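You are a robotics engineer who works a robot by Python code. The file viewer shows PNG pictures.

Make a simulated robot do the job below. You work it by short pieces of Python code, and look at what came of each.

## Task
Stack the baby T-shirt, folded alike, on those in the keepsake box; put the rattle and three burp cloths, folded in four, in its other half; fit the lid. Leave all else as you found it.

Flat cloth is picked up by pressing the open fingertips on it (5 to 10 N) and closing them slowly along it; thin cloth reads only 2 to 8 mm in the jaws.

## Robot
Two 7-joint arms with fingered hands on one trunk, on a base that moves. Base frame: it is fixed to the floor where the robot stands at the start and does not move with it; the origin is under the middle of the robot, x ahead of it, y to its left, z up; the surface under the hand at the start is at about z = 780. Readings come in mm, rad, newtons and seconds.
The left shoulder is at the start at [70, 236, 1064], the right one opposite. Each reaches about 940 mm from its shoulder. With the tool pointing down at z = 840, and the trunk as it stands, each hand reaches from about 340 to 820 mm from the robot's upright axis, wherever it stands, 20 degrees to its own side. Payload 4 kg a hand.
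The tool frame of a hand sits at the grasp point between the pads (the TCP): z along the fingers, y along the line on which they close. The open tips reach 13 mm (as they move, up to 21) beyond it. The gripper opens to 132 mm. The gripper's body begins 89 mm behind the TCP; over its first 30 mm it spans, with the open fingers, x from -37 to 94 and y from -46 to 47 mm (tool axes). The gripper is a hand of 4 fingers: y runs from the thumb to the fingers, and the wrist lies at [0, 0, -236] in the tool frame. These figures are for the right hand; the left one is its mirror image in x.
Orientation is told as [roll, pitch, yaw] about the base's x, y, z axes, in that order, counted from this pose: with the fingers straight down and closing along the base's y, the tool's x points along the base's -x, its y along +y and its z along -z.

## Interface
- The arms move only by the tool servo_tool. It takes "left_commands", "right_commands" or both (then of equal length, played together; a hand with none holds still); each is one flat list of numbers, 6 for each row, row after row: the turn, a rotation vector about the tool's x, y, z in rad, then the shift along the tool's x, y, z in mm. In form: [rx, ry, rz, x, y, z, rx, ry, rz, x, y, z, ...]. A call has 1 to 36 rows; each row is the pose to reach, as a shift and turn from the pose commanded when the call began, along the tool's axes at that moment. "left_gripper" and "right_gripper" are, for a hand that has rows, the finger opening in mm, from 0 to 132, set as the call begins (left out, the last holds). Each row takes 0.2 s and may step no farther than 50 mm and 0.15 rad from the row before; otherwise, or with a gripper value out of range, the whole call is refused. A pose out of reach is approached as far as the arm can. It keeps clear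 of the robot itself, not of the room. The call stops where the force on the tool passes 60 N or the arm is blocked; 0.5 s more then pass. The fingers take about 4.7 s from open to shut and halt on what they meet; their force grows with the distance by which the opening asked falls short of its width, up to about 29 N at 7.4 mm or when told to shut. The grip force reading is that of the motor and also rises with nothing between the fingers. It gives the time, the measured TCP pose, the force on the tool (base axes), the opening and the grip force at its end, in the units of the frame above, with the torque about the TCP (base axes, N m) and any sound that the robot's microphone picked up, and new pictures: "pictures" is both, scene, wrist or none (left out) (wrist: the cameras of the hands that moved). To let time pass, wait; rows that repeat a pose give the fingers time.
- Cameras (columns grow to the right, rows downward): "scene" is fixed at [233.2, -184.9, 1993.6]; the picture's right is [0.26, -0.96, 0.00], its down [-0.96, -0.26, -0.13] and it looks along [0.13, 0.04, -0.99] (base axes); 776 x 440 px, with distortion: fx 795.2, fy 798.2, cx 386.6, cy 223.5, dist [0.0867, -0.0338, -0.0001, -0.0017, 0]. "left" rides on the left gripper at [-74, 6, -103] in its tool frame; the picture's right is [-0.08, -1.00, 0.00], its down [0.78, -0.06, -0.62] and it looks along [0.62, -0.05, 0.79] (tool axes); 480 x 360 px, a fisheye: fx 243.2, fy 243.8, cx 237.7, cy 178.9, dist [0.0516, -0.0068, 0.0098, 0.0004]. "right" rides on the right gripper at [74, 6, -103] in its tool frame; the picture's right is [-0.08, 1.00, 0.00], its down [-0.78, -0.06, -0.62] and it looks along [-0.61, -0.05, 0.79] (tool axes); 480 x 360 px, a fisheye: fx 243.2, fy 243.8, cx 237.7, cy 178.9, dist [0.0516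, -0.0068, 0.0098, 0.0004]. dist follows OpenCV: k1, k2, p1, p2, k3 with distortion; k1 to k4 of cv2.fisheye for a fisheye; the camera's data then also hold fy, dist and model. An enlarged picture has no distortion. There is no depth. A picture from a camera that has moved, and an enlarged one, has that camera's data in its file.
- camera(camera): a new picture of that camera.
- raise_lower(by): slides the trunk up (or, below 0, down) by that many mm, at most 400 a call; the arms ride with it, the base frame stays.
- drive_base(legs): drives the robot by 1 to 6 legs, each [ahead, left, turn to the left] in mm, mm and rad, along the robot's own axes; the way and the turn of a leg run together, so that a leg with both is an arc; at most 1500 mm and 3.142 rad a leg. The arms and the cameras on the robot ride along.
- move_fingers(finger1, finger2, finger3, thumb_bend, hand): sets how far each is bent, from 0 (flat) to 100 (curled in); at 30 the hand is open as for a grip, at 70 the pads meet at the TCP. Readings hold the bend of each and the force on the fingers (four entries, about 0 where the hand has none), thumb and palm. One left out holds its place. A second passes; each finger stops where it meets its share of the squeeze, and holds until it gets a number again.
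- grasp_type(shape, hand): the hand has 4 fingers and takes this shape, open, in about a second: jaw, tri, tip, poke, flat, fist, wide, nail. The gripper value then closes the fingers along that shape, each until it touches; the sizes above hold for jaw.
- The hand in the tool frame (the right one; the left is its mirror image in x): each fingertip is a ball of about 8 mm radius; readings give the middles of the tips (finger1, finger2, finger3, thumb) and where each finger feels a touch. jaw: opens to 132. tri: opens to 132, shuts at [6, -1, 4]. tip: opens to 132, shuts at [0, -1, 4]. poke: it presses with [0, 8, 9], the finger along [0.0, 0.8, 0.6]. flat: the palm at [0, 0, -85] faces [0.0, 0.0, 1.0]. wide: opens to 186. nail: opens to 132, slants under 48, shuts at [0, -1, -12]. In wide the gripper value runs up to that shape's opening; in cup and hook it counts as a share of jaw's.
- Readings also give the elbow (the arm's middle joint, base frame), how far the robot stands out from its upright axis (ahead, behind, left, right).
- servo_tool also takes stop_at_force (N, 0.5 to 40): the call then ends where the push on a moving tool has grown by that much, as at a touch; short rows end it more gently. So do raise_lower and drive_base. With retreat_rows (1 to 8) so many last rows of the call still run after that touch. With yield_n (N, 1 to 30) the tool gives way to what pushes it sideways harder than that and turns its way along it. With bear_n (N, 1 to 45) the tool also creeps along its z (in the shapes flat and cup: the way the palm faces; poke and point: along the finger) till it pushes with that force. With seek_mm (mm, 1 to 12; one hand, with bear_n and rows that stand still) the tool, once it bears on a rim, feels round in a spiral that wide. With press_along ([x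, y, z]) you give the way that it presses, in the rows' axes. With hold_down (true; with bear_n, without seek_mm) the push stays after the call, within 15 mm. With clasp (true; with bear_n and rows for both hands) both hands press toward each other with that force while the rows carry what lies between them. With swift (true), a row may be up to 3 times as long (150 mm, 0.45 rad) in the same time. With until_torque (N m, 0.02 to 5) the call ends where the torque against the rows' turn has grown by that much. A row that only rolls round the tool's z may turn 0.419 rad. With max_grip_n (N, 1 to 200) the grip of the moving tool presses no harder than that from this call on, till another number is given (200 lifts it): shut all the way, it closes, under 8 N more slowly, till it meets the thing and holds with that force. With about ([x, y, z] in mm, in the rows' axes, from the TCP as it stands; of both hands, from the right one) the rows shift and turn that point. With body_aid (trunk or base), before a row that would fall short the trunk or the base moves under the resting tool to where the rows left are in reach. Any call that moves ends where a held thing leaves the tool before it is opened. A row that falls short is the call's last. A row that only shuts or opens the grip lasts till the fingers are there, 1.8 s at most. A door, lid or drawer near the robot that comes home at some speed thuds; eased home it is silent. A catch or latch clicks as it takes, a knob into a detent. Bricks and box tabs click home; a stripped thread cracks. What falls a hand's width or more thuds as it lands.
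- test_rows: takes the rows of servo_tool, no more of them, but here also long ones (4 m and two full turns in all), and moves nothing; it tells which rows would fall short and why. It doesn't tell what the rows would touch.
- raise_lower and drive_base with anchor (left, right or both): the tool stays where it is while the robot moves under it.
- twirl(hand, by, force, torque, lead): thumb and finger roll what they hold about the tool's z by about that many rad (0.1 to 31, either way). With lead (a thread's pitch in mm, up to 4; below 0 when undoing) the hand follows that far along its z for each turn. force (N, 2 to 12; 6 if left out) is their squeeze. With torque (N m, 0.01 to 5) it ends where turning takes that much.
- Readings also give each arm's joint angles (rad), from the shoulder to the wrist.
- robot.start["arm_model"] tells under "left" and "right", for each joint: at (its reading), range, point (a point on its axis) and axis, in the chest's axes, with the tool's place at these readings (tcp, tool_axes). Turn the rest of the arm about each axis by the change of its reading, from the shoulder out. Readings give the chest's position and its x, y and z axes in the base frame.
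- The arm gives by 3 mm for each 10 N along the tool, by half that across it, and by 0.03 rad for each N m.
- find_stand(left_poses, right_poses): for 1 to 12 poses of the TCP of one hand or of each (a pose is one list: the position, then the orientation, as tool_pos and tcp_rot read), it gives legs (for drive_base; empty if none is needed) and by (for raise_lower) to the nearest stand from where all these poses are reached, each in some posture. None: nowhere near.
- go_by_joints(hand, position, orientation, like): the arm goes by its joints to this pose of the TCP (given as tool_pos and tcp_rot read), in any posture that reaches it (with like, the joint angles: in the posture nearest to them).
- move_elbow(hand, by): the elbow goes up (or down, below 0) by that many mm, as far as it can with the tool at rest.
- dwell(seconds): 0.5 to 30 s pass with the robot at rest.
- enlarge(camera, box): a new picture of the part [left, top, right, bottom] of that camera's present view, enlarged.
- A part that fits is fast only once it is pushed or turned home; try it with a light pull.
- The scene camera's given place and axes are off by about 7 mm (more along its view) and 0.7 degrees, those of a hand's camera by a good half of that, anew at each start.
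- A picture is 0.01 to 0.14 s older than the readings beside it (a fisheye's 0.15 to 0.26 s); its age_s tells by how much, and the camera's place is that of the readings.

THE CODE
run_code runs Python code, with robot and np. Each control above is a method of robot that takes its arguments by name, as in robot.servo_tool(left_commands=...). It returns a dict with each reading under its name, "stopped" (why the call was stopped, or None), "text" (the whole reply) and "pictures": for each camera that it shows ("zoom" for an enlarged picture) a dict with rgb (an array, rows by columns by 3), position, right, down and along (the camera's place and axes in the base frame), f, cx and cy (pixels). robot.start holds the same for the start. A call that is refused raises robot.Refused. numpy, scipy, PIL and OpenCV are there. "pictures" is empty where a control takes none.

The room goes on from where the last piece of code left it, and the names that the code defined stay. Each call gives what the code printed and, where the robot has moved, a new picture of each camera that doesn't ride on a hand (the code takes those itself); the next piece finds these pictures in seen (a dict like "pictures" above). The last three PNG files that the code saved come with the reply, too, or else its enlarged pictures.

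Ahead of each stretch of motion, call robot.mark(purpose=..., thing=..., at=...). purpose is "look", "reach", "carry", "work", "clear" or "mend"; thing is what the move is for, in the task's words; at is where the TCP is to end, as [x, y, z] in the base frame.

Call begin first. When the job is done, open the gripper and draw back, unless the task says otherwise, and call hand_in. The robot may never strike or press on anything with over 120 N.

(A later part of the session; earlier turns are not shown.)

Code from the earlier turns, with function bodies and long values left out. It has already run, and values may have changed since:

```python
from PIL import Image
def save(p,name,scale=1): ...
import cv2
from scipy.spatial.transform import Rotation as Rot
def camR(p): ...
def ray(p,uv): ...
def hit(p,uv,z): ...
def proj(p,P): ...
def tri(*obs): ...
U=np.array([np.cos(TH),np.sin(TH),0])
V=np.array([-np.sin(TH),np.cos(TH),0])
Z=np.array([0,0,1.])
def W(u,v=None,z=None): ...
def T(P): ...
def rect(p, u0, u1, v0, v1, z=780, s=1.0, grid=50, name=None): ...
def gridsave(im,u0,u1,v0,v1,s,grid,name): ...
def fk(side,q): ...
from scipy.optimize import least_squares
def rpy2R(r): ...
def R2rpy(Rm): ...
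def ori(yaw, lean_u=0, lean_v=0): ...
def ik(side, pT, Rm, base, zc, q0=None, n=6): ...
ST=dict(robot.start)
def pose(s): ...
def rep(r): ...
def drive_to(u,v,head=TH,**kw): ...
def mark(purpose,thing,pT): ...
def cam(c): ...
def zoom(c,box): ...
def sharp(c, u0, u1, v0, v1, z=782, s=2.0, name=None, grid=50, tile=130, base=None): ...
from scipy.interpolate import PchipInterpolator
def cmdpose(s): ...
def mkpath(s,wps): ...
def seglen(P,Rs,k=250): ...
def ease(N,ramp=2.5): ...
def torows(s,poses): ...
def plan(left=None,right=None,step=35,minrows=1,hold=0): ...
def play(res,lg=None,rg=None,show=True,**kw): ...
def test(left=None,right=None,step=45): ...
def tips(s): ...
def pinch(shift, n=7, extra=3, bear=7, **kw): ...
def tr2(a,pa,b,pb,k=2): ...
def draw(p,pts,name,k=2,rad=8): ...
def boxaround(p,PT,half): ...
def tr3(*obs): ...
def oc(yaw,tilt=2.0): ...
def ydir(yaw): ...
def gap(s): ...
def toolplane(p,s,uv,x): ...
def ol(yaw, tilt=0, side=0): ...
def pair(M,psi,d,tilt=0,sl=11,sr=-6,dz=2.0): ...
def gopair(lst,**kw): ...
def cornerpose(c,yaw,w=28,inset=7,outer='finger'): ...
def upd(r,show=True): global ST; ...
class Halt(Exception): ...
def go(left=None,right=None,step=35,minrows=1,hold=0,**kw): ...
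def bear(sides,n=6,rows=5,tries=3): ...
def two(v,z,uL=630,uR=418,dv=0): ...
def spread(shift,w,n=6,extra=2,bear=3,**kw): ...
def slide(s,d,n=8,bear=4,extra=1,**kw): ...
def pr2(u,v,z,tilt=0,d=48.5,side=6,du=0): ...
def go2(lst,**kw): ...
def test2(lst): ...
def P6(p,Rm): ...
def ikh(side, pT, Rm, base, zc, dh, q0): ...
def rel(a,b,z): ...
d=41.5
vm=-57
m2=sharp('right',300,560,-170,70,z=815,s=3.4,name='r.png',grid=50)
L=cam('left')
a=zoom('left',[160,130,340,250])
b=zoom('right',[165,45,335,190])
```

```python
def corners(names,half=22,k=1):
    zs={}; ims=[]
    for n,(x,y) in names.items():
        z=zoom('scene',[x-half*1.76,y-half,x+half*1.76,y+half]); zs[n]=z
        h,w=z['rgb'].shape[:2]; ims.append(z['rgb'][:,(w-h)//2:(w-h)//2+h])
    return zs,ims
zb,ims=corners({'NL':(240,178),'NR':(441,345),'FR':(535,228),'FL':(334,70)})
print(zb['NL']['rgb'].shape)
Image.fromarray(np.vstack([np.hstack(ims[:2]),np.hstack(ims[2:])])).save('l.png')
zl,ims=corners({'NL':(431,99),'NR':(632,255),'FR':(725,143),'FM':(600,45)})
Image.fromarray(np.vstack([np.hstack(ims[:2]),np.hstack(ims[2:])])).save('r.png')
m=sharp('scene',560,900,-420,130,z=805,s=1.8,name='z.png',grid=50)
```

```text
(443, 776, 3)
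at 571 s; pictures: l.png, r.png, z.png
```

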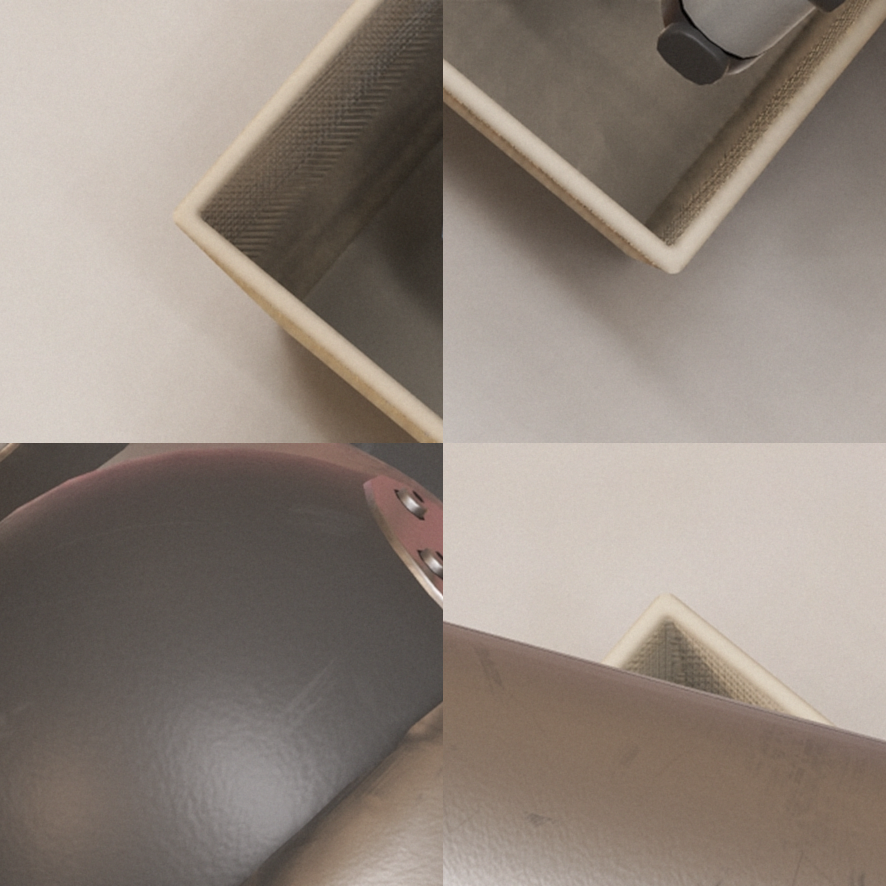

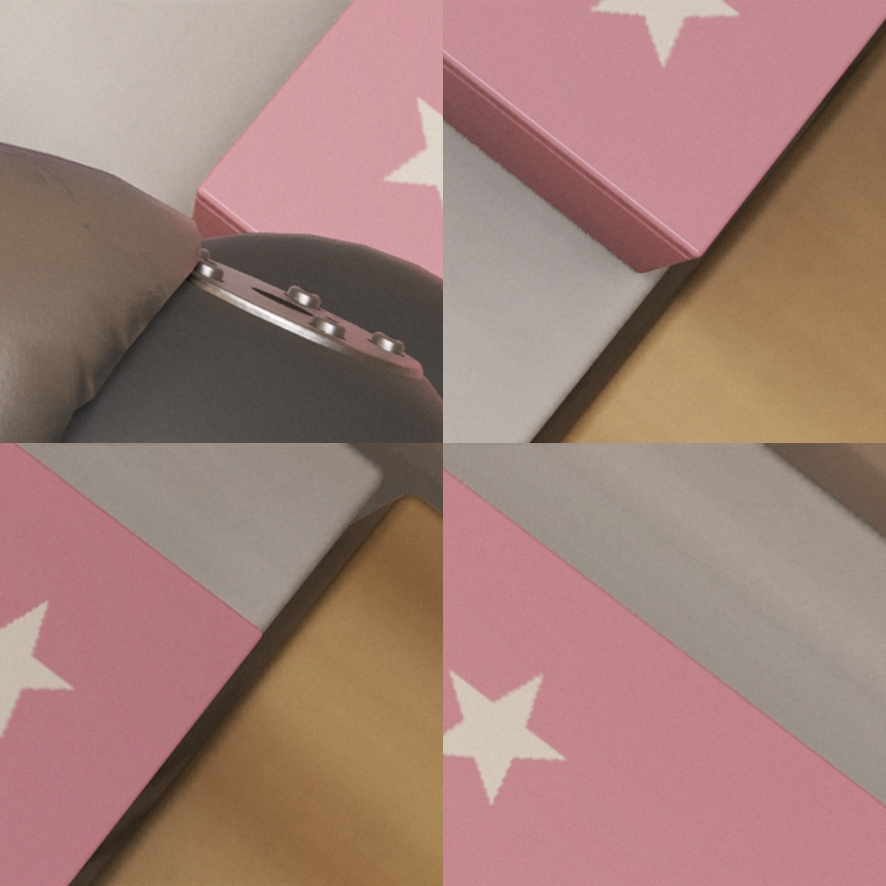

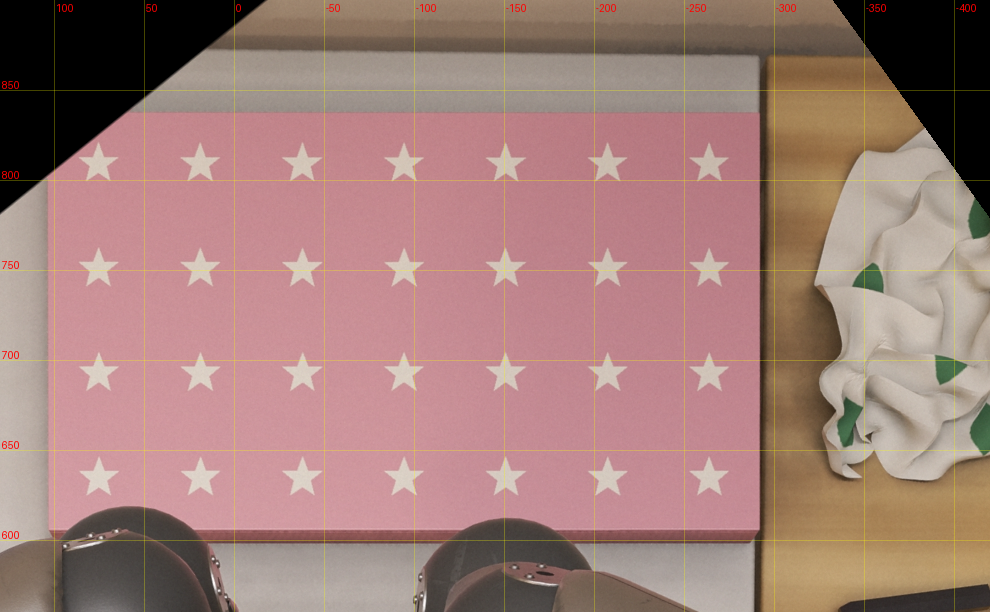

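```python
off=(776-443)//2
def cpt(z,x,y,h): return T(hit(z,np.array([[x+off,y]]),h))
for h in (861,):
    B_NL=cpt(zb['NL'],171,217,h); B_NR=cpt(zb['NR'],675-443,277,h); B_FL=cpt(zb['FL'],666-443,591-443,h)
    print(B_NL,B_NR,B_FL,np.linalg.norm(B_NL-B_NR),np.linalg.norm(B_NL-B_FL))
    print('inner',cpt(zb['NL'],200,215,h),cpt(zb['NR'],671-443,246,h),cpt(zb['FL'],669-443,616-443,h))
for h in (803,805,808):
    a1=cpt(zl['NL'],197,189,h); a2=cpt(zl['NR'],702-443,255,h); a3=cpt(zl['FR'],264,633-443,h)
    print(h,a1,a2,a3,np.linalg.norm(a1-a2),np.linalg.norm(a2-a3))
print('foot',cpt(zl['NR'],640-443,273,781))
print(T(zb['NL']['position']))
```

```text
[319.51 234.72 861.  ] [ 316.6  -150.48  861.  ] [541.56 233.42 861.  ] 385.2078767919829 222.06178310616437
inner [322.35 231.69 861.  ] [ 319.58 -147.38  861.  ] [538.93 230.66 861.  ]
803 [606.31 103.27 803.  ] [ 606.75 -292.71  803.  ] [ 838.46 -292.64  803.  ] 395.9781093027461 231.71300680232213
805 [605.77 102.97 805.  ] [ 606.21 -292.34  805.  ] [ 837.54 -292.28  805.  ] 395.31293525721816 231.32376943158084
808 [604.97 102.53 808.  ] [ 605.41 -291.79  808.  ] [ 836.15 -291.72  808.  ] 394.3151741889262 230.73991337546877
foot [ 604.53 -291.13  781.  ]
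[ 288.24  -74.06 1993.6 ]
at 571 s; pictures: none, as the robot has not moved
```

```python
RLd=oc(0,-15); RRd=oc(180,-15)
print(T(RLd[:,1]),T(RLd[:,2]),T(RRd[:,1]),T(RRd[:,2]))
qL=np.array(ST['left_joint angles']); qR=np.array(ST['right_joint angles'])
for base in [(40,-20),(40,-45),(25,-30)]:
    for nm,pl,pr in (('pick',(719,61,817),(719,-250,819)),('lift',(719,61,930),(719,-250,930)),('place',(429,191,900),(429,-108,900)),('home',(429,191,868),(429,-108,868))):
        l=ik('left',pl,RLd,base,1164,qL); r=ik('right',pr,RRd,base,1164,qR)
        print(base,nm,'L',l[0].round(2),round(l[1],1),'R',r[0].round(2),round(r[1],1))
```

```text
[ 0.    0.97 -0.26] [ 0.   -0.26 -0.97] [-0.   -0.97 -0.26] [ 0.    0.26 -0.97]
(40, -20) pick L [ 1.7   0.18 -2.12  0.94 -0.98  0.59 -2.24] 0.0 R [ 1.74  0.42 -2.21  0.97 -0.99  0.65 -2.45] 0.0
(40, -20) lift L [ 1.93  0.18 -2.2   1.01 -1.01  0.76 -2.16] 0.0 R [ 1.97  0.4  -2.32  1.03 -1.04  0.82 -2.41] 0.0
(40, -20) place L [ 2.01  1.1  -1.94  2.33 -1.2   0.24 -1.89] 0.0 R [ 1.96  0.72 -1.89  2.31 -1.07  0.17 -1.54] 0.0
(40, -20) home L [ 1.89  1.1  -1.93  2.32 -1.18  0.15 -1.92] 0.0 R [ 1.93  0.7  -1.98  2.29 -1.    0.1  -1.56] 0.0
(40, -45) pick L [ 1.71  0.23 -2.13  0.96 -0.99  0.58 -2.27] 0.0 R [ 1.73  0.39 -2.19  0.99 -0.99  0.63 -2.41] 0.0
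(40, -45) lift L [ 1.94  0.22 -2.21  1.03 -1.02  0.76 -2.2 ] 0.0 R [ 1.97  0.38 -2.29  1.05 -1.04  0.8  -2.37] 0.0
(40, -45) place L [ 2.02  1.17 -1.95  2.32 -1.24  0.26 -1.97] 0.0 R [ 1.95  0.64 -1.88  2.28 -1.05  0.16 -1.48] 0.0
(40, -45) home L [ 1.89  1.17 -1.93  2.3  -1.21  0.17 -2.01] 0.0 R [ 1.95  0.61 -2.    2.27 -0.95  0.09 -1.5 ] 0.1
(25, -30) pick L [ 1.69  0.14 -2.18  0.83 -0.97  0.67 -2.27] 0.0 R [ 1.72  0.35 -2.26  0.87 -0.97  0.72 -2.45] 0.0
(25, -30) lift L [ 1.92  0.14 -2.26  0.91 -1.    0.84 -2.2 ] 0.0 R [ 1.95  0.33 -2.36  0.94 -1.02  0.88 -2.41] 0.0
(25, -30) place L [ 2.01  1.1  -1.96  2.28 -1.21  0.26 -1.94] 0.0 R [ 1.95  0.68 -1.9   2.25 -1.06  0.19 -1.55] 0.0
(25, -30) home L [ 1.89  1.1  -1.94  2.26 -1.18  0.17 -1.98] 0.0 R [ 1.87  0.68 -1.91  2.23 -1.04  0.1  -1.59] 0.0
at 571 s; pictures: none, as the robot has not moved
```

```python
mark('reach','lid',(720,-95,818))
upd(robot.grasp_type(shape='jaw',hand='left'),False); upd(robot.grasp_type(shape='jaw',hand='right'),False)
drive_to(36,-20)
lw=[((630,62,915),oc(48,-4)),((718,72,868),RLd)]
rw=[((630,-165,917),oc(132,-4)),((718,-256,870),RRd)]
test(left=lw+[((719,61,817),RLd)],right=rw+[((719,-250,819),RRd)])
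```

```text
t 574.5 stopped None
  l [527.2  49.3 916.6] yaw 89.6 z [-0.17 -0.12 -0.98] F [-0.3 -0.1 -0.7] w 132.0 g 0.0 ff [0.0, 0.0, 0.0, 0.0, 0.0, 0.1] q [2.0, 0.4, -1.98, 1.75, -1.19, 0.54, -0.21]
  r [528.5 -46.  918.6] yaw 90.9 z [-0.17  0.12 -0.98] F [ 0.   0.  -0.3] w 132.0 g 0.0 ff [0.1, 0.0, 0.1, 0.1, 0.1, 0.1] q [2.09, 0.25, -2.1, 1.72, -0.99, 0.62, -0.08]
  | stops so far: 1
base [ 38.1  -19.93   0.  ] -23.777748497929164 chest z 1163.6
every row is in reach
left fingertips at the last pose, as now bent (base frame): [[732.0, -182.0, 793.0], [711.0, -173.0, 792.0], [690.0, -164.0, 793.0], [652.0, -305.0, 832.0]]
right fingertips at the last pose, as now bent (base frame): [[547.0, -595.0, 795.0], [527.0, -584.0, 794.0], [505.0, -576.0, 795.0], [585.0, -453.0, 835.0]]
at 574 s; pictures: scene
```

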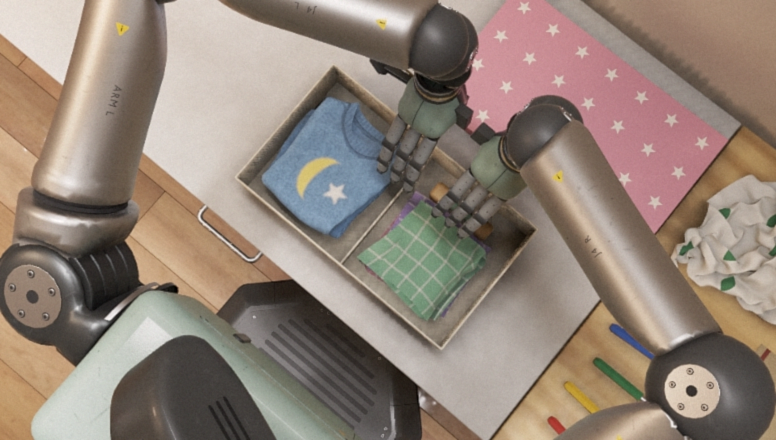

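```python
go(left=lw,right=rw,lg=100,rg=100,step=28,max_grip_n=200)
print(tips('left'),tips('right'))
m1=sharp('left',590,850,20,170,z=811,s=3.6,name='l.png',grid=20)
m2=sharp('right',590,850,-370,-210,z=811,s=3.6,name='r.png',grid=20)
save(m2['p'],'z.png',2)
```

```text
t 579.2 stopped None
  l [718.4  71.1 867.3] yaw 0.1 z [ 0.   -0.26 -0.97] F [ 0.   0.4 -0.3] w 99.7 g 0.1 ff [0.0, 0.0, 0.0, 0.1, 0.1, 0.0] q [1.88, 0.22, -2.26, 1.1, -0.87, 0.68, -2.09]
  r [ 717.8 -256.6  869.2] yaw 179.9 z [ 0.    0.26 -0.97] F [-0.   0.3 -0.5] w 99.7 g 0.0 ff [0.0, 0.0, 0.0, 0.1, 0.0, 0.1] q [1.87, 0.46, -2.25, 1.08, -1.01, 0.69, -2.41]
  | left joints allow a turn about the tool's z of: [1.047, -5.585] | right joints allow a turn about the tool's z of: [5.76, -0.873] | stops so far: 1
[[740.47 126.06 847.22]
 [717.67 126.05 846.17]
 [694.67 126.29 847.24]
 [718.88  13.76 879.56]] [[ 740.44 -311.39  848.95]
 [ 717.44 -311.42  848.83]
 [ 694.34 -311.28  849.99]
 [ 718.03 -198.36  881.28]]
at 579 s; pictures: scene, l.png, r.png, z.png
```

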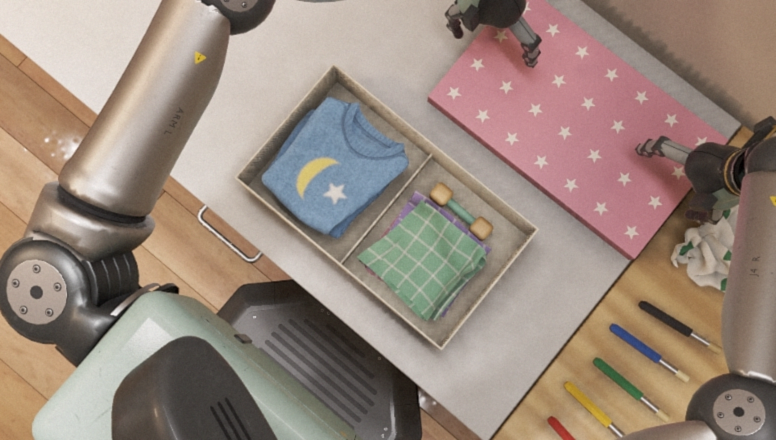

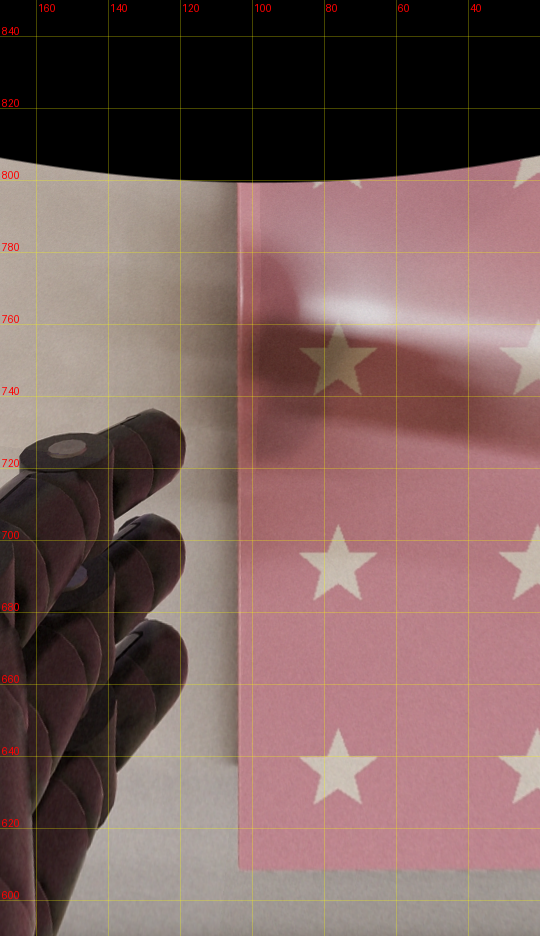

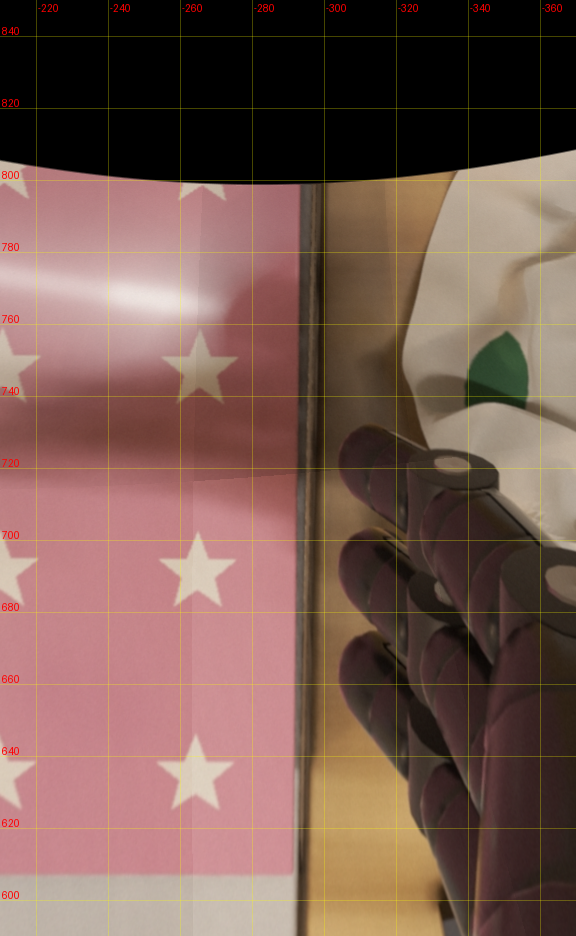

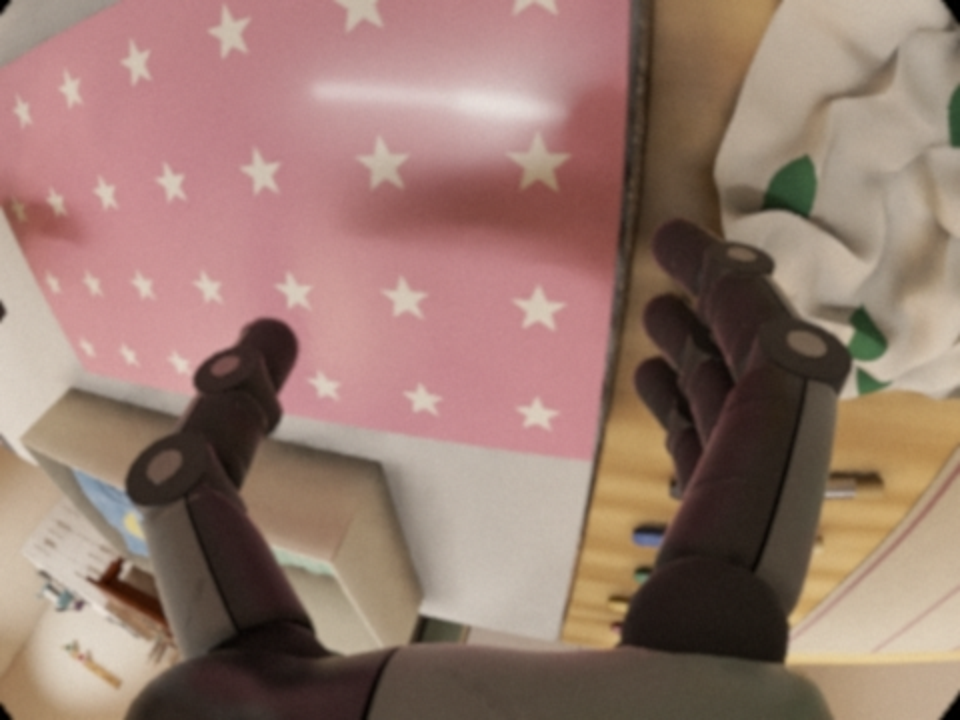

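```python
zb,ims=corners({'NL':(240,178),'NR':(441,345),'FR':(535,228),'FL':(334,70)},half=16)
print(zb['NL']['rgb'].shape)
Image.fromarray(np.vstack([np.hstack(ims[:2]),np.hstack(ims[2:])])).save('z.png')
mb=sharp('scene',295,565,-175,260,z=861,s=4,tile=60); np.save('boxim.npy',mb['im'])
mark('reach','lid',(720,-95,817))
go(left=[((721,63,840),RLd),((721,61,817),RLd)],right=[((719.5,-251,842),RRd),((719.5,-249.7,818.5),RRd)],step=12,stop_at_force=5)
print(tips('left'),tips('right'))
L=cam('left'); Rr=cam('right'); save(L,'l.png',2); save(Rr,'r.png',2)
```

```text
(443, 776, 3)
t 581.9 stopped None
  l [721.4  61.2 817.3] yaw 0.1 z [ 0.   -0.26 -0.97] F [ 0.4  0.2 -0.4] w 99.9 g 0.1 ff [0.0, 0.1, 0.1, 0.1, 0.1, 0.0] q [1.76, 0.19, -2.22, 1.01, -0.88, 0.62, -2.14]
  r [ 720.3 -249.5  819.2] yaw 179.8 z [ 0.    0.26 -0.97] F [-0.1 -0.4 -0.3] w 99.7 g 0.1 ff [0.3, 0.1, 0.0, 0.1, 0.0, 0.0] q [1.78, 0.43, -2.25, 1.04, -0.95, 0.65, -2.4]
  | left joints allow a turn about the tool's z of: [1.047, -5.585] | right joints allow a turn about the tool's z of: [5.76, -0.873] | stops so far: 1
[[743.47 116.16 797.33]
 [720.67 116.16 796.28]
 [697.67 116.39 797.35]
 [721.88   3.8  829.45]] [[ 742.75 -304.37  799.06]
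 [ 719.75 -304.36  798.94]
 [ 696.65 -304.17  800.1 ]
 [ 720.57 -191.24  831.16]]
at 582 s; pictures: scene, z.png, l.png, r.png
```

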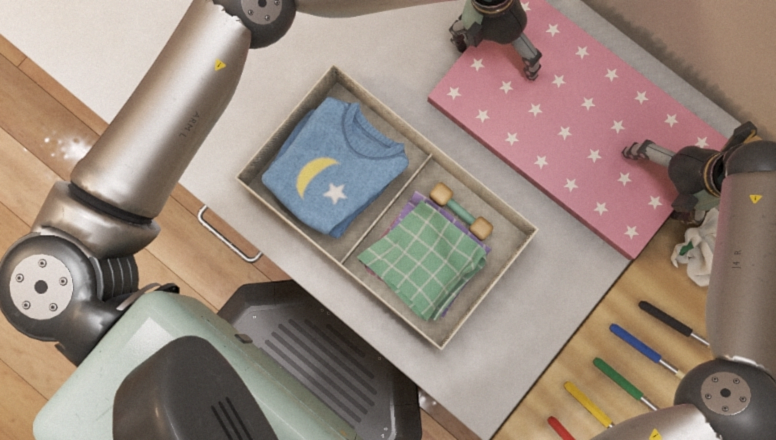

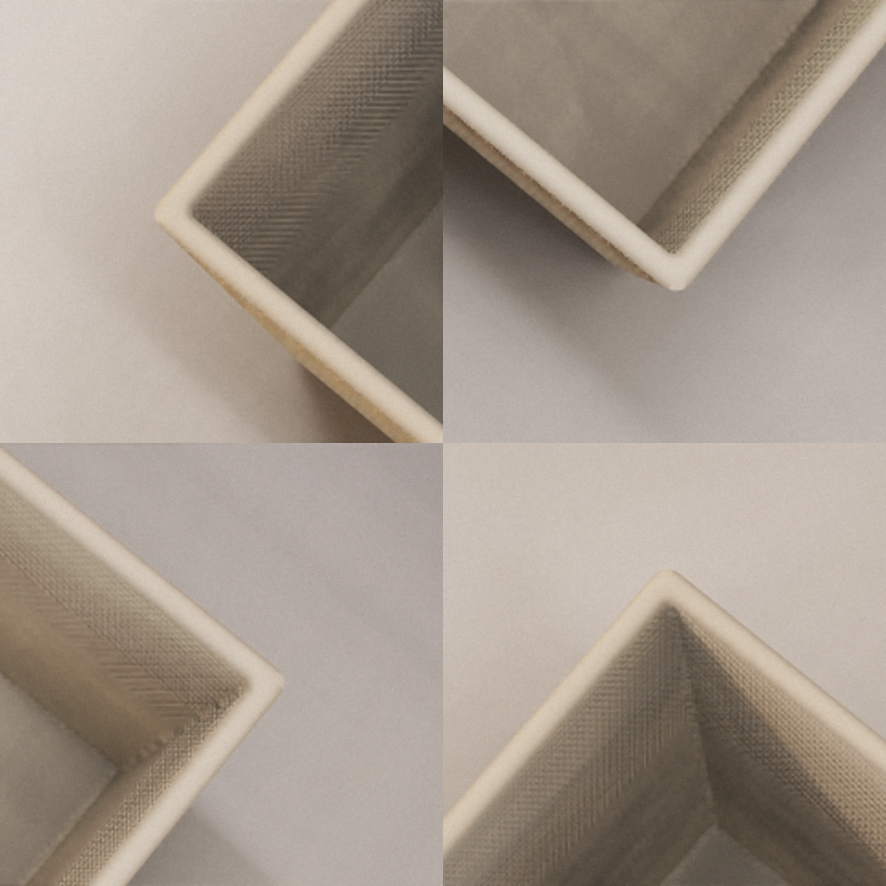

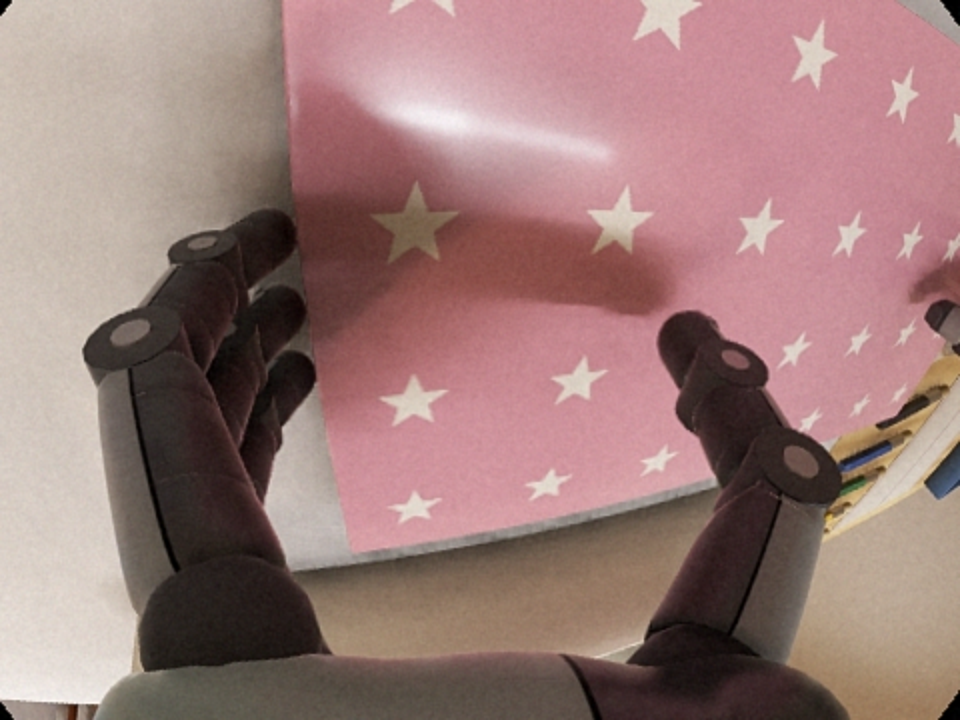

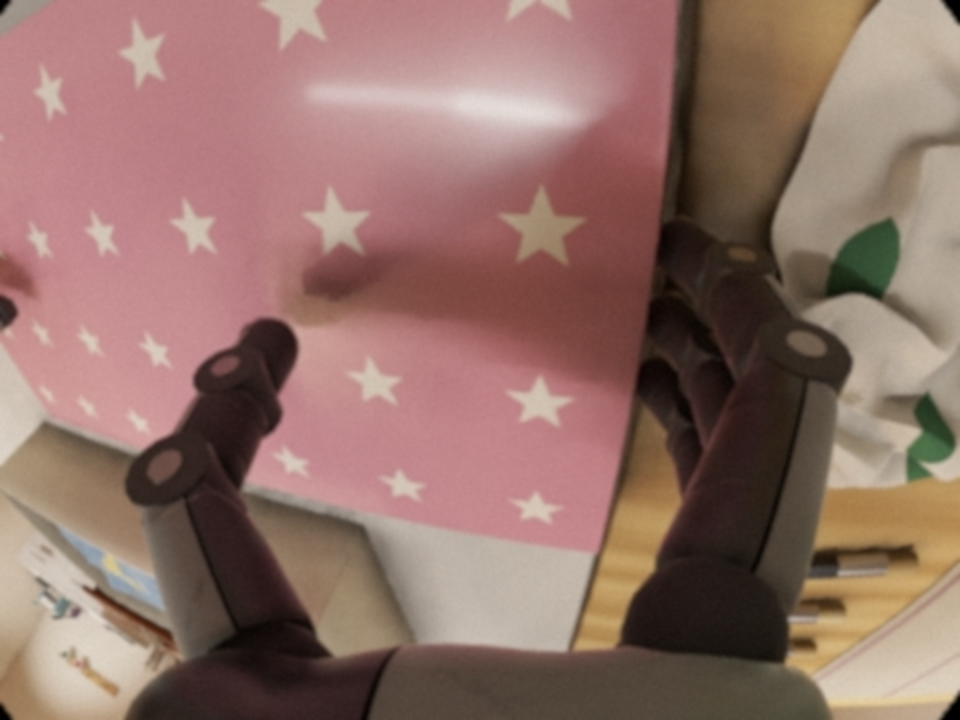

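```python
mark('work','lid',(720,-95,817))
r=upd(robot.servo_tool(left_commands=[0]*6*8,right_commands=[0]*6*8,clasp=True,bear_n=12))
print(tips('left'),tips('right'))
print(r['text'])
```

```text
t 584.0 stopped None
  l [721.8  55.6 816.3] yaw 0.3 z [-0.   -0.24 -0.97] F [-0.5 13.9 -0.6] w 101.2 g 0.1 ff [4.6, 4.7, 4.9, 0.1, 0.0, 0.0] q [1.75, 0.16, -2.22, 0.99, -0.89, 0.62, -2.13]
  r [ 719.7 -243.   818.5] yaw 179.6 z [-0.    0.25 -0.97] F [  0.  -13.8   0.8] w 101.6 g 0.0 ff [5.0, 4.6, 4.5, 0.0, 0.1, 0.1] q [1.78, 0.42, -2.24, 1.04, -0.95, 0.64, -2.38]
  | left joints allow a turn about the tool's z of: [1.222, -5.585] | right joints allow a turn about the tool's z of: [5.76, -0.873] | stops so far: 1
[[744.08 112.22 797.03]
 [721.98 111.66 797.29]
 [698.68 111.42 796.85]
 [721.81  -3.77 827.88]] [[ 742.59 -300.06  798.9 ]
 [ 719.4  -298.59  799.39]
 [ 696.59 -298.75  798.54]
 [ 720.11 -184.64  830.06]]
clock: 584.0
left_tool_pos: [682.0, -242.8, 816.3]
left_tcp_rot: [-0.244, 0.002, -0.414]
left_contact_force: [5.2, 12.9, -0.6]
left_mean force: [3.48, 8.13, 0.0]
left_ft_torque: [0.23, -0.17, 0.01]
left_gripper_width: 101.2
left_grasp_force: 0.1
left_shape: jaw
left_bend: [39.0, 39.0, 39.0, 39.0]
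left_finger forces: [4.6, 4.7, 4.9, 0.1, 0.0, 0.0]
left_fingertips: [[-22.6, 59.5, 5.0], [-0.5, 59.0, 4.9], [22.8, 59.0, 5.4], [0.3, -60.4, 3.1]]
left_touch: [[-23.1, 53.5, 6.0], [0.1, 53.0, 6.0], [23.0, 54.0, 6.5], -]
left_joint angles: [1.754, 0.164, -2.222, 0.991, -0.894, 0.625, -2.135]
left_elbow: [513.1, 41.0, 1208.1]
right_tool_pos: [558.6, -514.7, 818.5]
right_tcp_rot: [-0.251, -0.002, 2.717]
right_contact_force: [-5.6, -12.6, 0.8]
right_mean force: [-3.56, -8.01, 0.51]
right_ft_torque: [-0.32, 0.14, -0.02]
right_gripper_width: 101.6
right_grasp_force: 0.0
right_shape: jaw
right_bend: [39.0, 39.0, 39.0, 39.0]
right_finger forces: [5.0, 4.6, 4.5, 0.0, 0.1, 0.1]
right_fingertips: [[23.3, 60.0, 4.8], [0.1, 58.6, 4.7], [-22.7, 59.1, 5.5], [0.1, -59.4, 3.3]]
right_touch: [[23.0, 54.3, 6.1], [0.1, 53.9, 6.8], [-23.5, 53.9, 5.9], -]
right_joint angles: [1.777, 0.421, -2.241, 1.04, -0.951, 0.639, -2.382]
right_elbow: [241.9, -519.1, 1211.1]
left joints allow a turn about the tool's z of: [1.222, -5.585]
right joints allow a turn about the tool's z of: [5.76, -0.873]
trunk travel left (down, up): [-643.0, 297.0]
robot x, y, heading: [26.6, -33.7, -0.415]
stands out: [780.0, 290.0, 350.0, 440.0]
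chest position: [30.9, -37.3, 1163.6]
chest axes: [[0.9135, -0.4067, -0.0048], [0.4067, 0.9135, 0.0005], [0.0042, -0.0024, 1.0]]
stops so far: 1
at 584 s; pictures: scene
```

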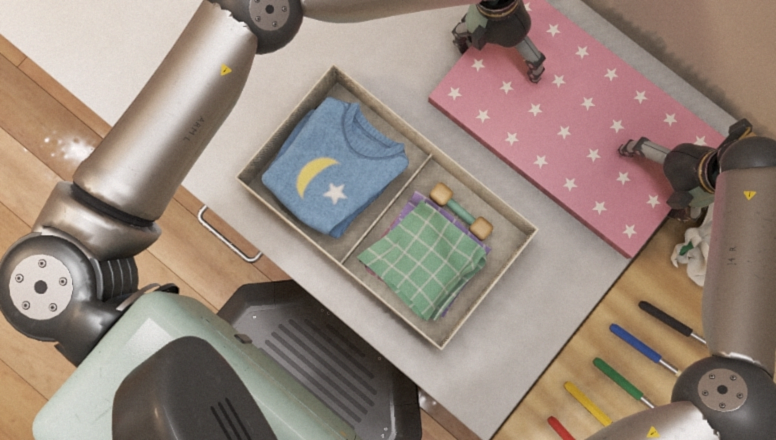

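```python
def lidmove(wps,yaw=0,roll=0,pitch=0,step=20,minrows=3,hold=1,show=True,**kw):
    # rigid relative motion of both hands; wps: table-frame shifts; turns (deg) about the lid's middle
    P=np.vstack([[0,0,0]]+[list(w) for w in wps]).astype(float); k=np.r_[0,np.cumsum(np.linalg.norm(np.diff(P,axis=0),axis=1)+1e-6)]
    N=max(minrows,int(np.ceil(k[-1]/step+1.5))); e=ease(N); pp=PchipInterpolator(k/k[-1],P,axis=0)(e)
    tl=np.array([W(t) for t in tips('left')[:3]]).mean(0); tr_=np.array([W(t) for t in tips('right')[:3]]).mean(0); C=(tl+tr_)/2
    rv=np.radians(yaw)*Z+np.radians(roll)*U+np.radians(pitch)*V; a={}
    for s in ('left','right'):
        p,Rm=pose(s); rows=[]
        for i in list(range(N))+[N-1]*hold:
            Q=Rot.from_rotvec(rv*e[i]).as_matrix(); dp=Q@(p-C)+C-p+W(pp[i])
            rows+=list(Rm.T@(rv*e[i]))+list(Rm.T@dp)
        a[s+'_commands']=[float(round(x,5)) for x in rows]
    return upd(robot.servo_tool(**a,**kw),show)
mark('carry','lid',(430,42,917))
r=lidmove([(0,0,45),(-25,12,98),(-150,70,110),(-290.4,135.5,100)],yaw=-0.43,step=20,hold=2,clasp=True,bear_n=12)
print(tips('left'),tips('right'))
ml=sharp('scene',295,565,-175,260,z=911,s=2.2,tile=90,name='z.png',grid=50)
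L=cam('left'); Rr=cam('right'); save(L,'l.png',2); save(Rr,'r.png',2)
```

```text
t 589.3 stopped None
  l [431.7 190.7 913.3] yaw -0.5 z [-0.01 -0.25 -0.97] F [-0.1  7.7 -1.3] w 101.0 g 0.0 ff [1.8, 2.4, 3.2, 0.1, 0.0, 0.0] q [2.16, 1.07, -2.08, 2.34, -1.15, 0.3, -1.87]
  r [ 426.1 -105.6  919.4] yaw 179.5 z [ 0.    0.25 -0.97] F [ 0.1 -7.4 -1.3] w 100.1 g 0.0 ff [3.6, 2.4, 1.3, 0.1, 0.0, 0.0] q [2.01, 0.71, -1.86, 2.33, -1.08, 0.22, -1.48]
  | left joints allow a turn about the tool's z of: [1.047, -4.887] | right joints allow a turn about the tool's z of: [4.538, -1.571] | stops so far: 1
[[454.7  246.77 893.36]
 [432.6  246.51 893.67]
 [409.3  246.6  893.28]
 [431.38 132.2  924.92]] [[ 447.88 -161.17  899.8 ]
 [ 425.68 -161.12  900.01]
 [ 402.87 -161.2   899.16]
 [ 426.63  -47.55  931.71]]
at 589 s; pictures: scene, z.png, l.png, r.png
```

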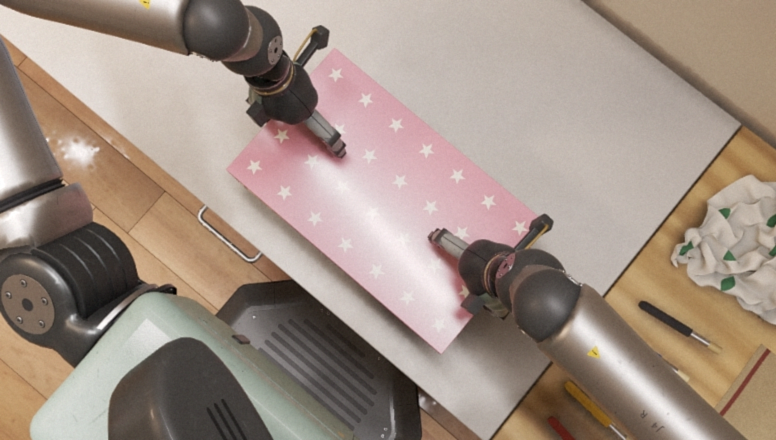

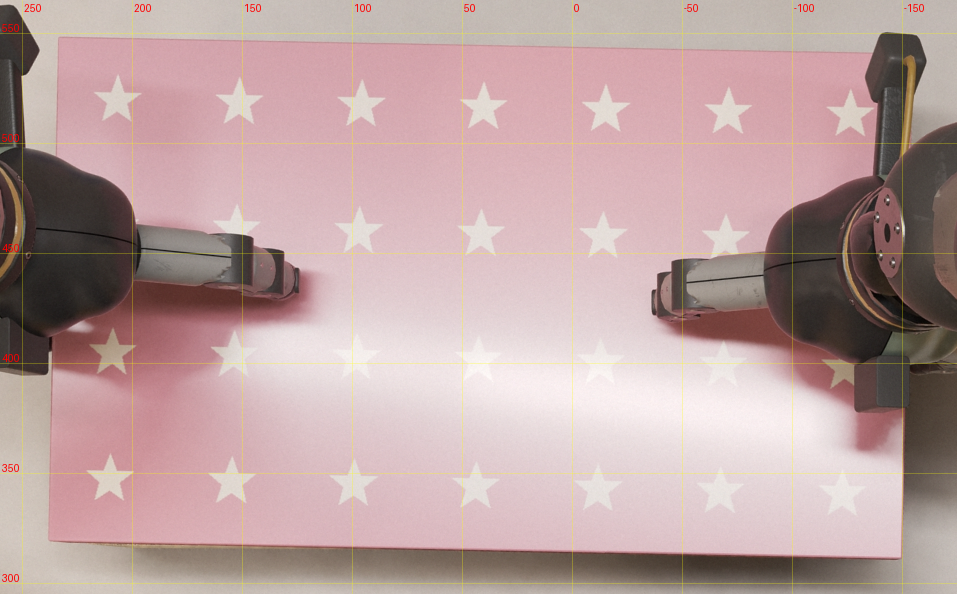

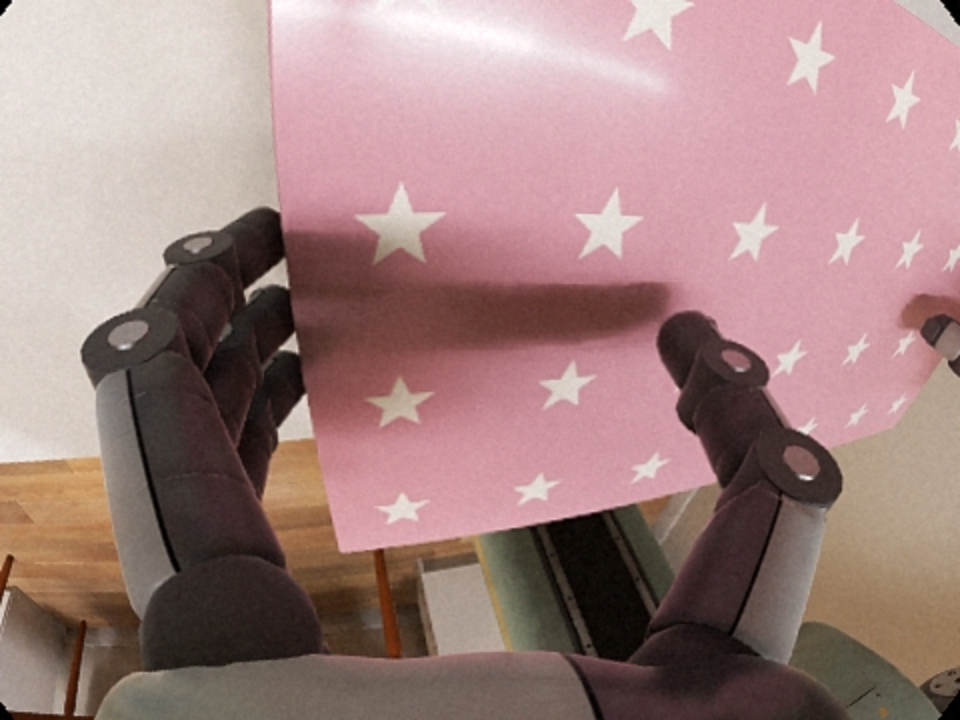

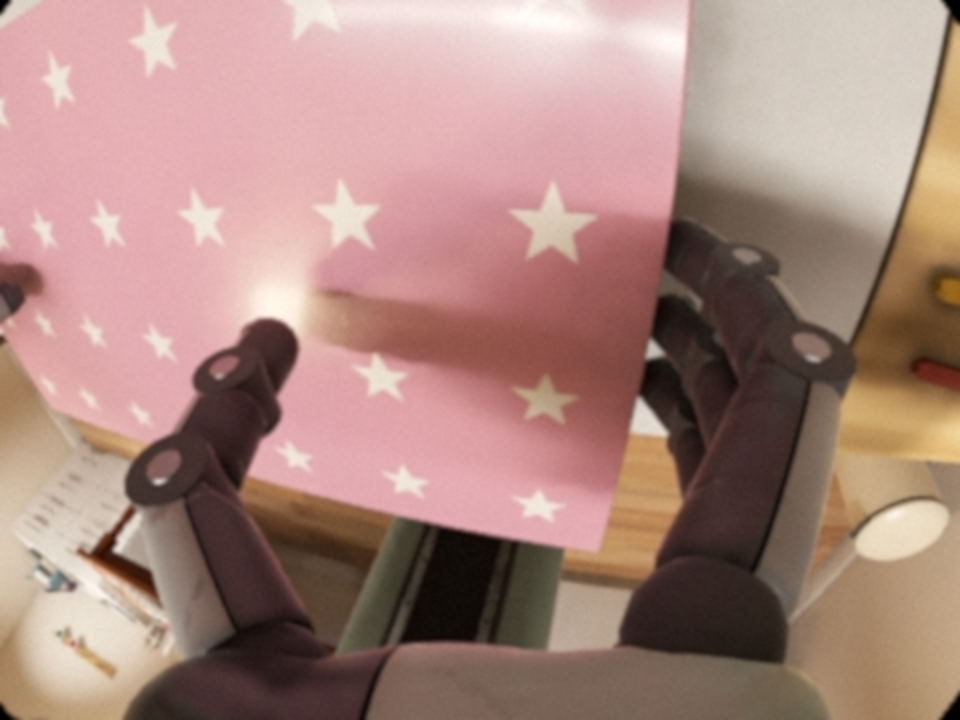

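```python
BX={n:cpt(zb[n],x,y,861) for n,(x,y) in {'NL':(152,215),'NR':(679-443,295),'FR':(288,680-443),'FL':(667-443,565-443)}.items()}
print({k:v.round(2).tolist() for k,v in BX.items()})
S=cam('scene')
def edgefit(im,box,s,side,pos,rng,win=4.0):
    pass
zl,ims=corners({'NL':(229,169),'NR':(441,350),'FR':(538,216),'FL':(334,51)},half=16)
Image.fromarray(np.vstack([np.hstack(ims[:2]),np.hstack(ims[2:])])).save('z.png')
```

```text
{'NL': [319.49, 234.81, 861.0], 'NR': [316.75, -150.41, 861.0], 'FR': [538.71, -151.9, 861.0], 'FL': [541.73, 233.48, 861.0]}
at 589 s; pictures: z.png
```

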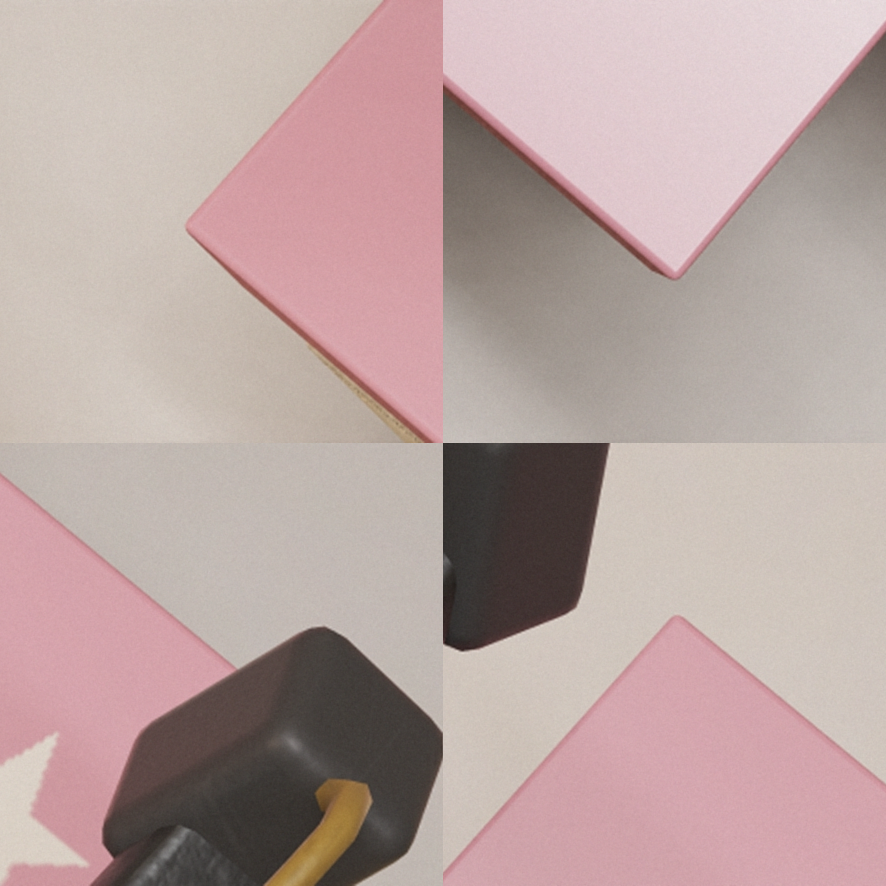

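```python
for h in (895,900,905,910):
    NL=cpt(zl['NL'],183,229,h); NR=cpt(zl['NR'],677-443,282,h); FL=cpt(zl['FL'],677-443,613-443,h)
    f1=cpt(zl['FR'],0,474-443,h); f2=cpt(zl['FR'],236,668-443,h)
    e=(NL-NR)/np.linalg.norm(NL-NR); n=np.array([e[1],-e[0],0])
    print(h,NL.round(1),NR.round(1),FL.round(1),'len',np.linalg.norm(NL-NR).round(2),'wL',np.linalg.norm(NL-FL).round(2),'wR',((f2-NR)@n).round(2),'angle',np.degrees(np.arccos((FL-NL)@e/np.linalg.norm(FL-NL))).round(2))
print({k:(T(v['position']).round(1),v['f']) for k,v in zl.items()})
```

```text
895 [319.5 242.3 895. ] [ 311.6 -151.3  895. ] [552.2 237.8 895. ] len 393.7 wL 232.76 wR 232.85 angle 89.96
900 [319.3 240.9 900. ] [ 311.5 -151.   900. ] [551.  236.4 900. ] len 391.91 wL 231.7 wR 231.79 angle 89.96
905 [319.2 239.4 905. ] [ 311.4 -150.6  905. ] [549.8 235.  905. ] len 390.12 wL 230.64 wR 230.73 angle 89.96
910 [319. 238. 910.] [ 311.3 -150.3  910. ] [548.6 233.6 910. ] len 388.32 wL 229.58 wR 229.67 angle 89.96
{'NL': (array([ 288.2,  -74.1, 1993.6]), 10948.3), 'NR': (array([ 288.2,  -74.1, 1993.6]), 10840.3), 'FR': (array([ 288.2,  -74.1, 1993.6]), 10901.8), 'FL': (array([ 288.2,  -74.1, 1993.6]), 10870.9)}
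at 589 s; pictures: none, as the robot has not moved
```

```python
from scipy import ndimage as ndi
def stars(mm,u0,du,v0,dv,nu=4,nv=7,rot=0):
    im=mm['im'].astype(float); U0,U1,V0,V1=mm['box']; s=mm['s']; out=[]
    for i in range(nu):
        for j in range(nv):
            u=u0+i*du+rot*(j*dv); v=v0+j*dv-rot*(i*du)
            y=(U1-u)*s; x=(V1-v)*s; r=int(15*s); y0=int(y-r); x0=int(x-r)
            if y0<0 or x0<0: continue
            P=im[y0:y0+2*r,x0:x0+2*r]; g=cv2.GaussianBlur((P[...,1]-0.55*P[...,0]-0.45*P[...,2]),(0,0),0.8)
            if P.shape[:2]!=(2*r,2*r) or (P.sum(2)<260).mean()>0.002: continue
            lo=np.percentile(g,40); hi=np.percentile(g,96)
            if hi-lo<7: continue
            b=g>(lo+hi)/2; lab,n=ndi.label(b); k=1+np.argmax(ndi.sum(b,lab,range(1,n+1))); a=(lab==k).sum()/s/s
            if not 120<a<200: continue
            cy,cx=ndi.center_of_mass(lab==k); out.append((i,j,U1-(y0+cy+.5)/s,V1-(x0+cx+.5)/s,a))
    return np.array(out)
st0=stars(m,635,58.3,75.5,-56.5); st1=stars(ml,347.5,57.5,210,-55.5,rot=0.0195)
print(len(st0),len(st1))
Cc=T(m['p']['position'])
def fitplane(st,z,a=None,b=None):
    rays=np.c_[st[:,2]-Cc[0],st[:,3]-Cc[1],np.full(len(st),z-Cc[2])]; obs=rays[:,:2]/-rays[:,2:]
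    def f(x):
        aa=58.0 if a is None else a; bb=x[6] if b is None else b
        Q=Rot.from_rotvec(x[:3]).as_matrix(); G=np.c_[(st[:,0]-1.5)*aa,-(st[:,1]-3)*bb,np.zeros(len(st))]@Q.T+x[3:6]-Cc
        return ((G[:,:2]/-G[:,2:]-obs)*1100).ravel()
    r=least_squares(f,np.r_[0,0,0,st[:,2].mean(),st[:,3].mean(),z,56]); 
    return np.degrees(r.x[:3]).round(2),r.x[3:6].round(2),r.x[6].round(3),np.sqrt((r.fun**2).mean()).round(3)
print(fitplane(st0,805)); print(fitplane(st1,911))
```

```text
27 16
(array([ 0.12, -0.34,  0.03]), array([721.62, -94.49, 804.96]), np.float64(56.548), np.float64(0.054))
(array([-0.09, -0.13, -1.16]), array([431.42,  43.21, 898.75]), np.float64(56.172), np.float64(0.077))
at 589 s; pictures: none, as the robot has not moved
```

```python
print(st1.round(2))
mL=sharp('left',310,510,20,260,z=903,s=4,name='l.png',grid=50)
mR=sharp('right',305,505,-170,70,z=908,s=4,name='r.png',grid=50)
```

```text
[[   0.      0.    347.12  210.09  173.35]
 [   0.      1.    345.87  154.59  171.07]
 [   0.      2.    345.     99.23  172.31]
 [   0.      3.    343.87   43.61  171.69]
 [   0.      4.    342.71  -11.97  171.49]
 [   0.      5.    341.62  -67.31  167.36]
 [   0.      6.    340.51 -123.01  167.36]
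 [   2.      2.    459.52   96.95  173.76]
 [   2.      3.    458.36   41.29  170.87]
 [   2.      4.    457.31  -14.15  172.73]
 [   3.      0.    519.26  206.76  165.7 ]
 [   3.      1.    518.06  151.07  167.98]
 [   3.      2.    517.07   95.79  169.21]
 [   3.      3.    515.9    40.15  167.77]
 [   3.      4.    514.79  -15.41  169.01]
 [   3.      5.    513.66  -70.96  168.18]]
at 589 s; pictures: l.png, r.png
```

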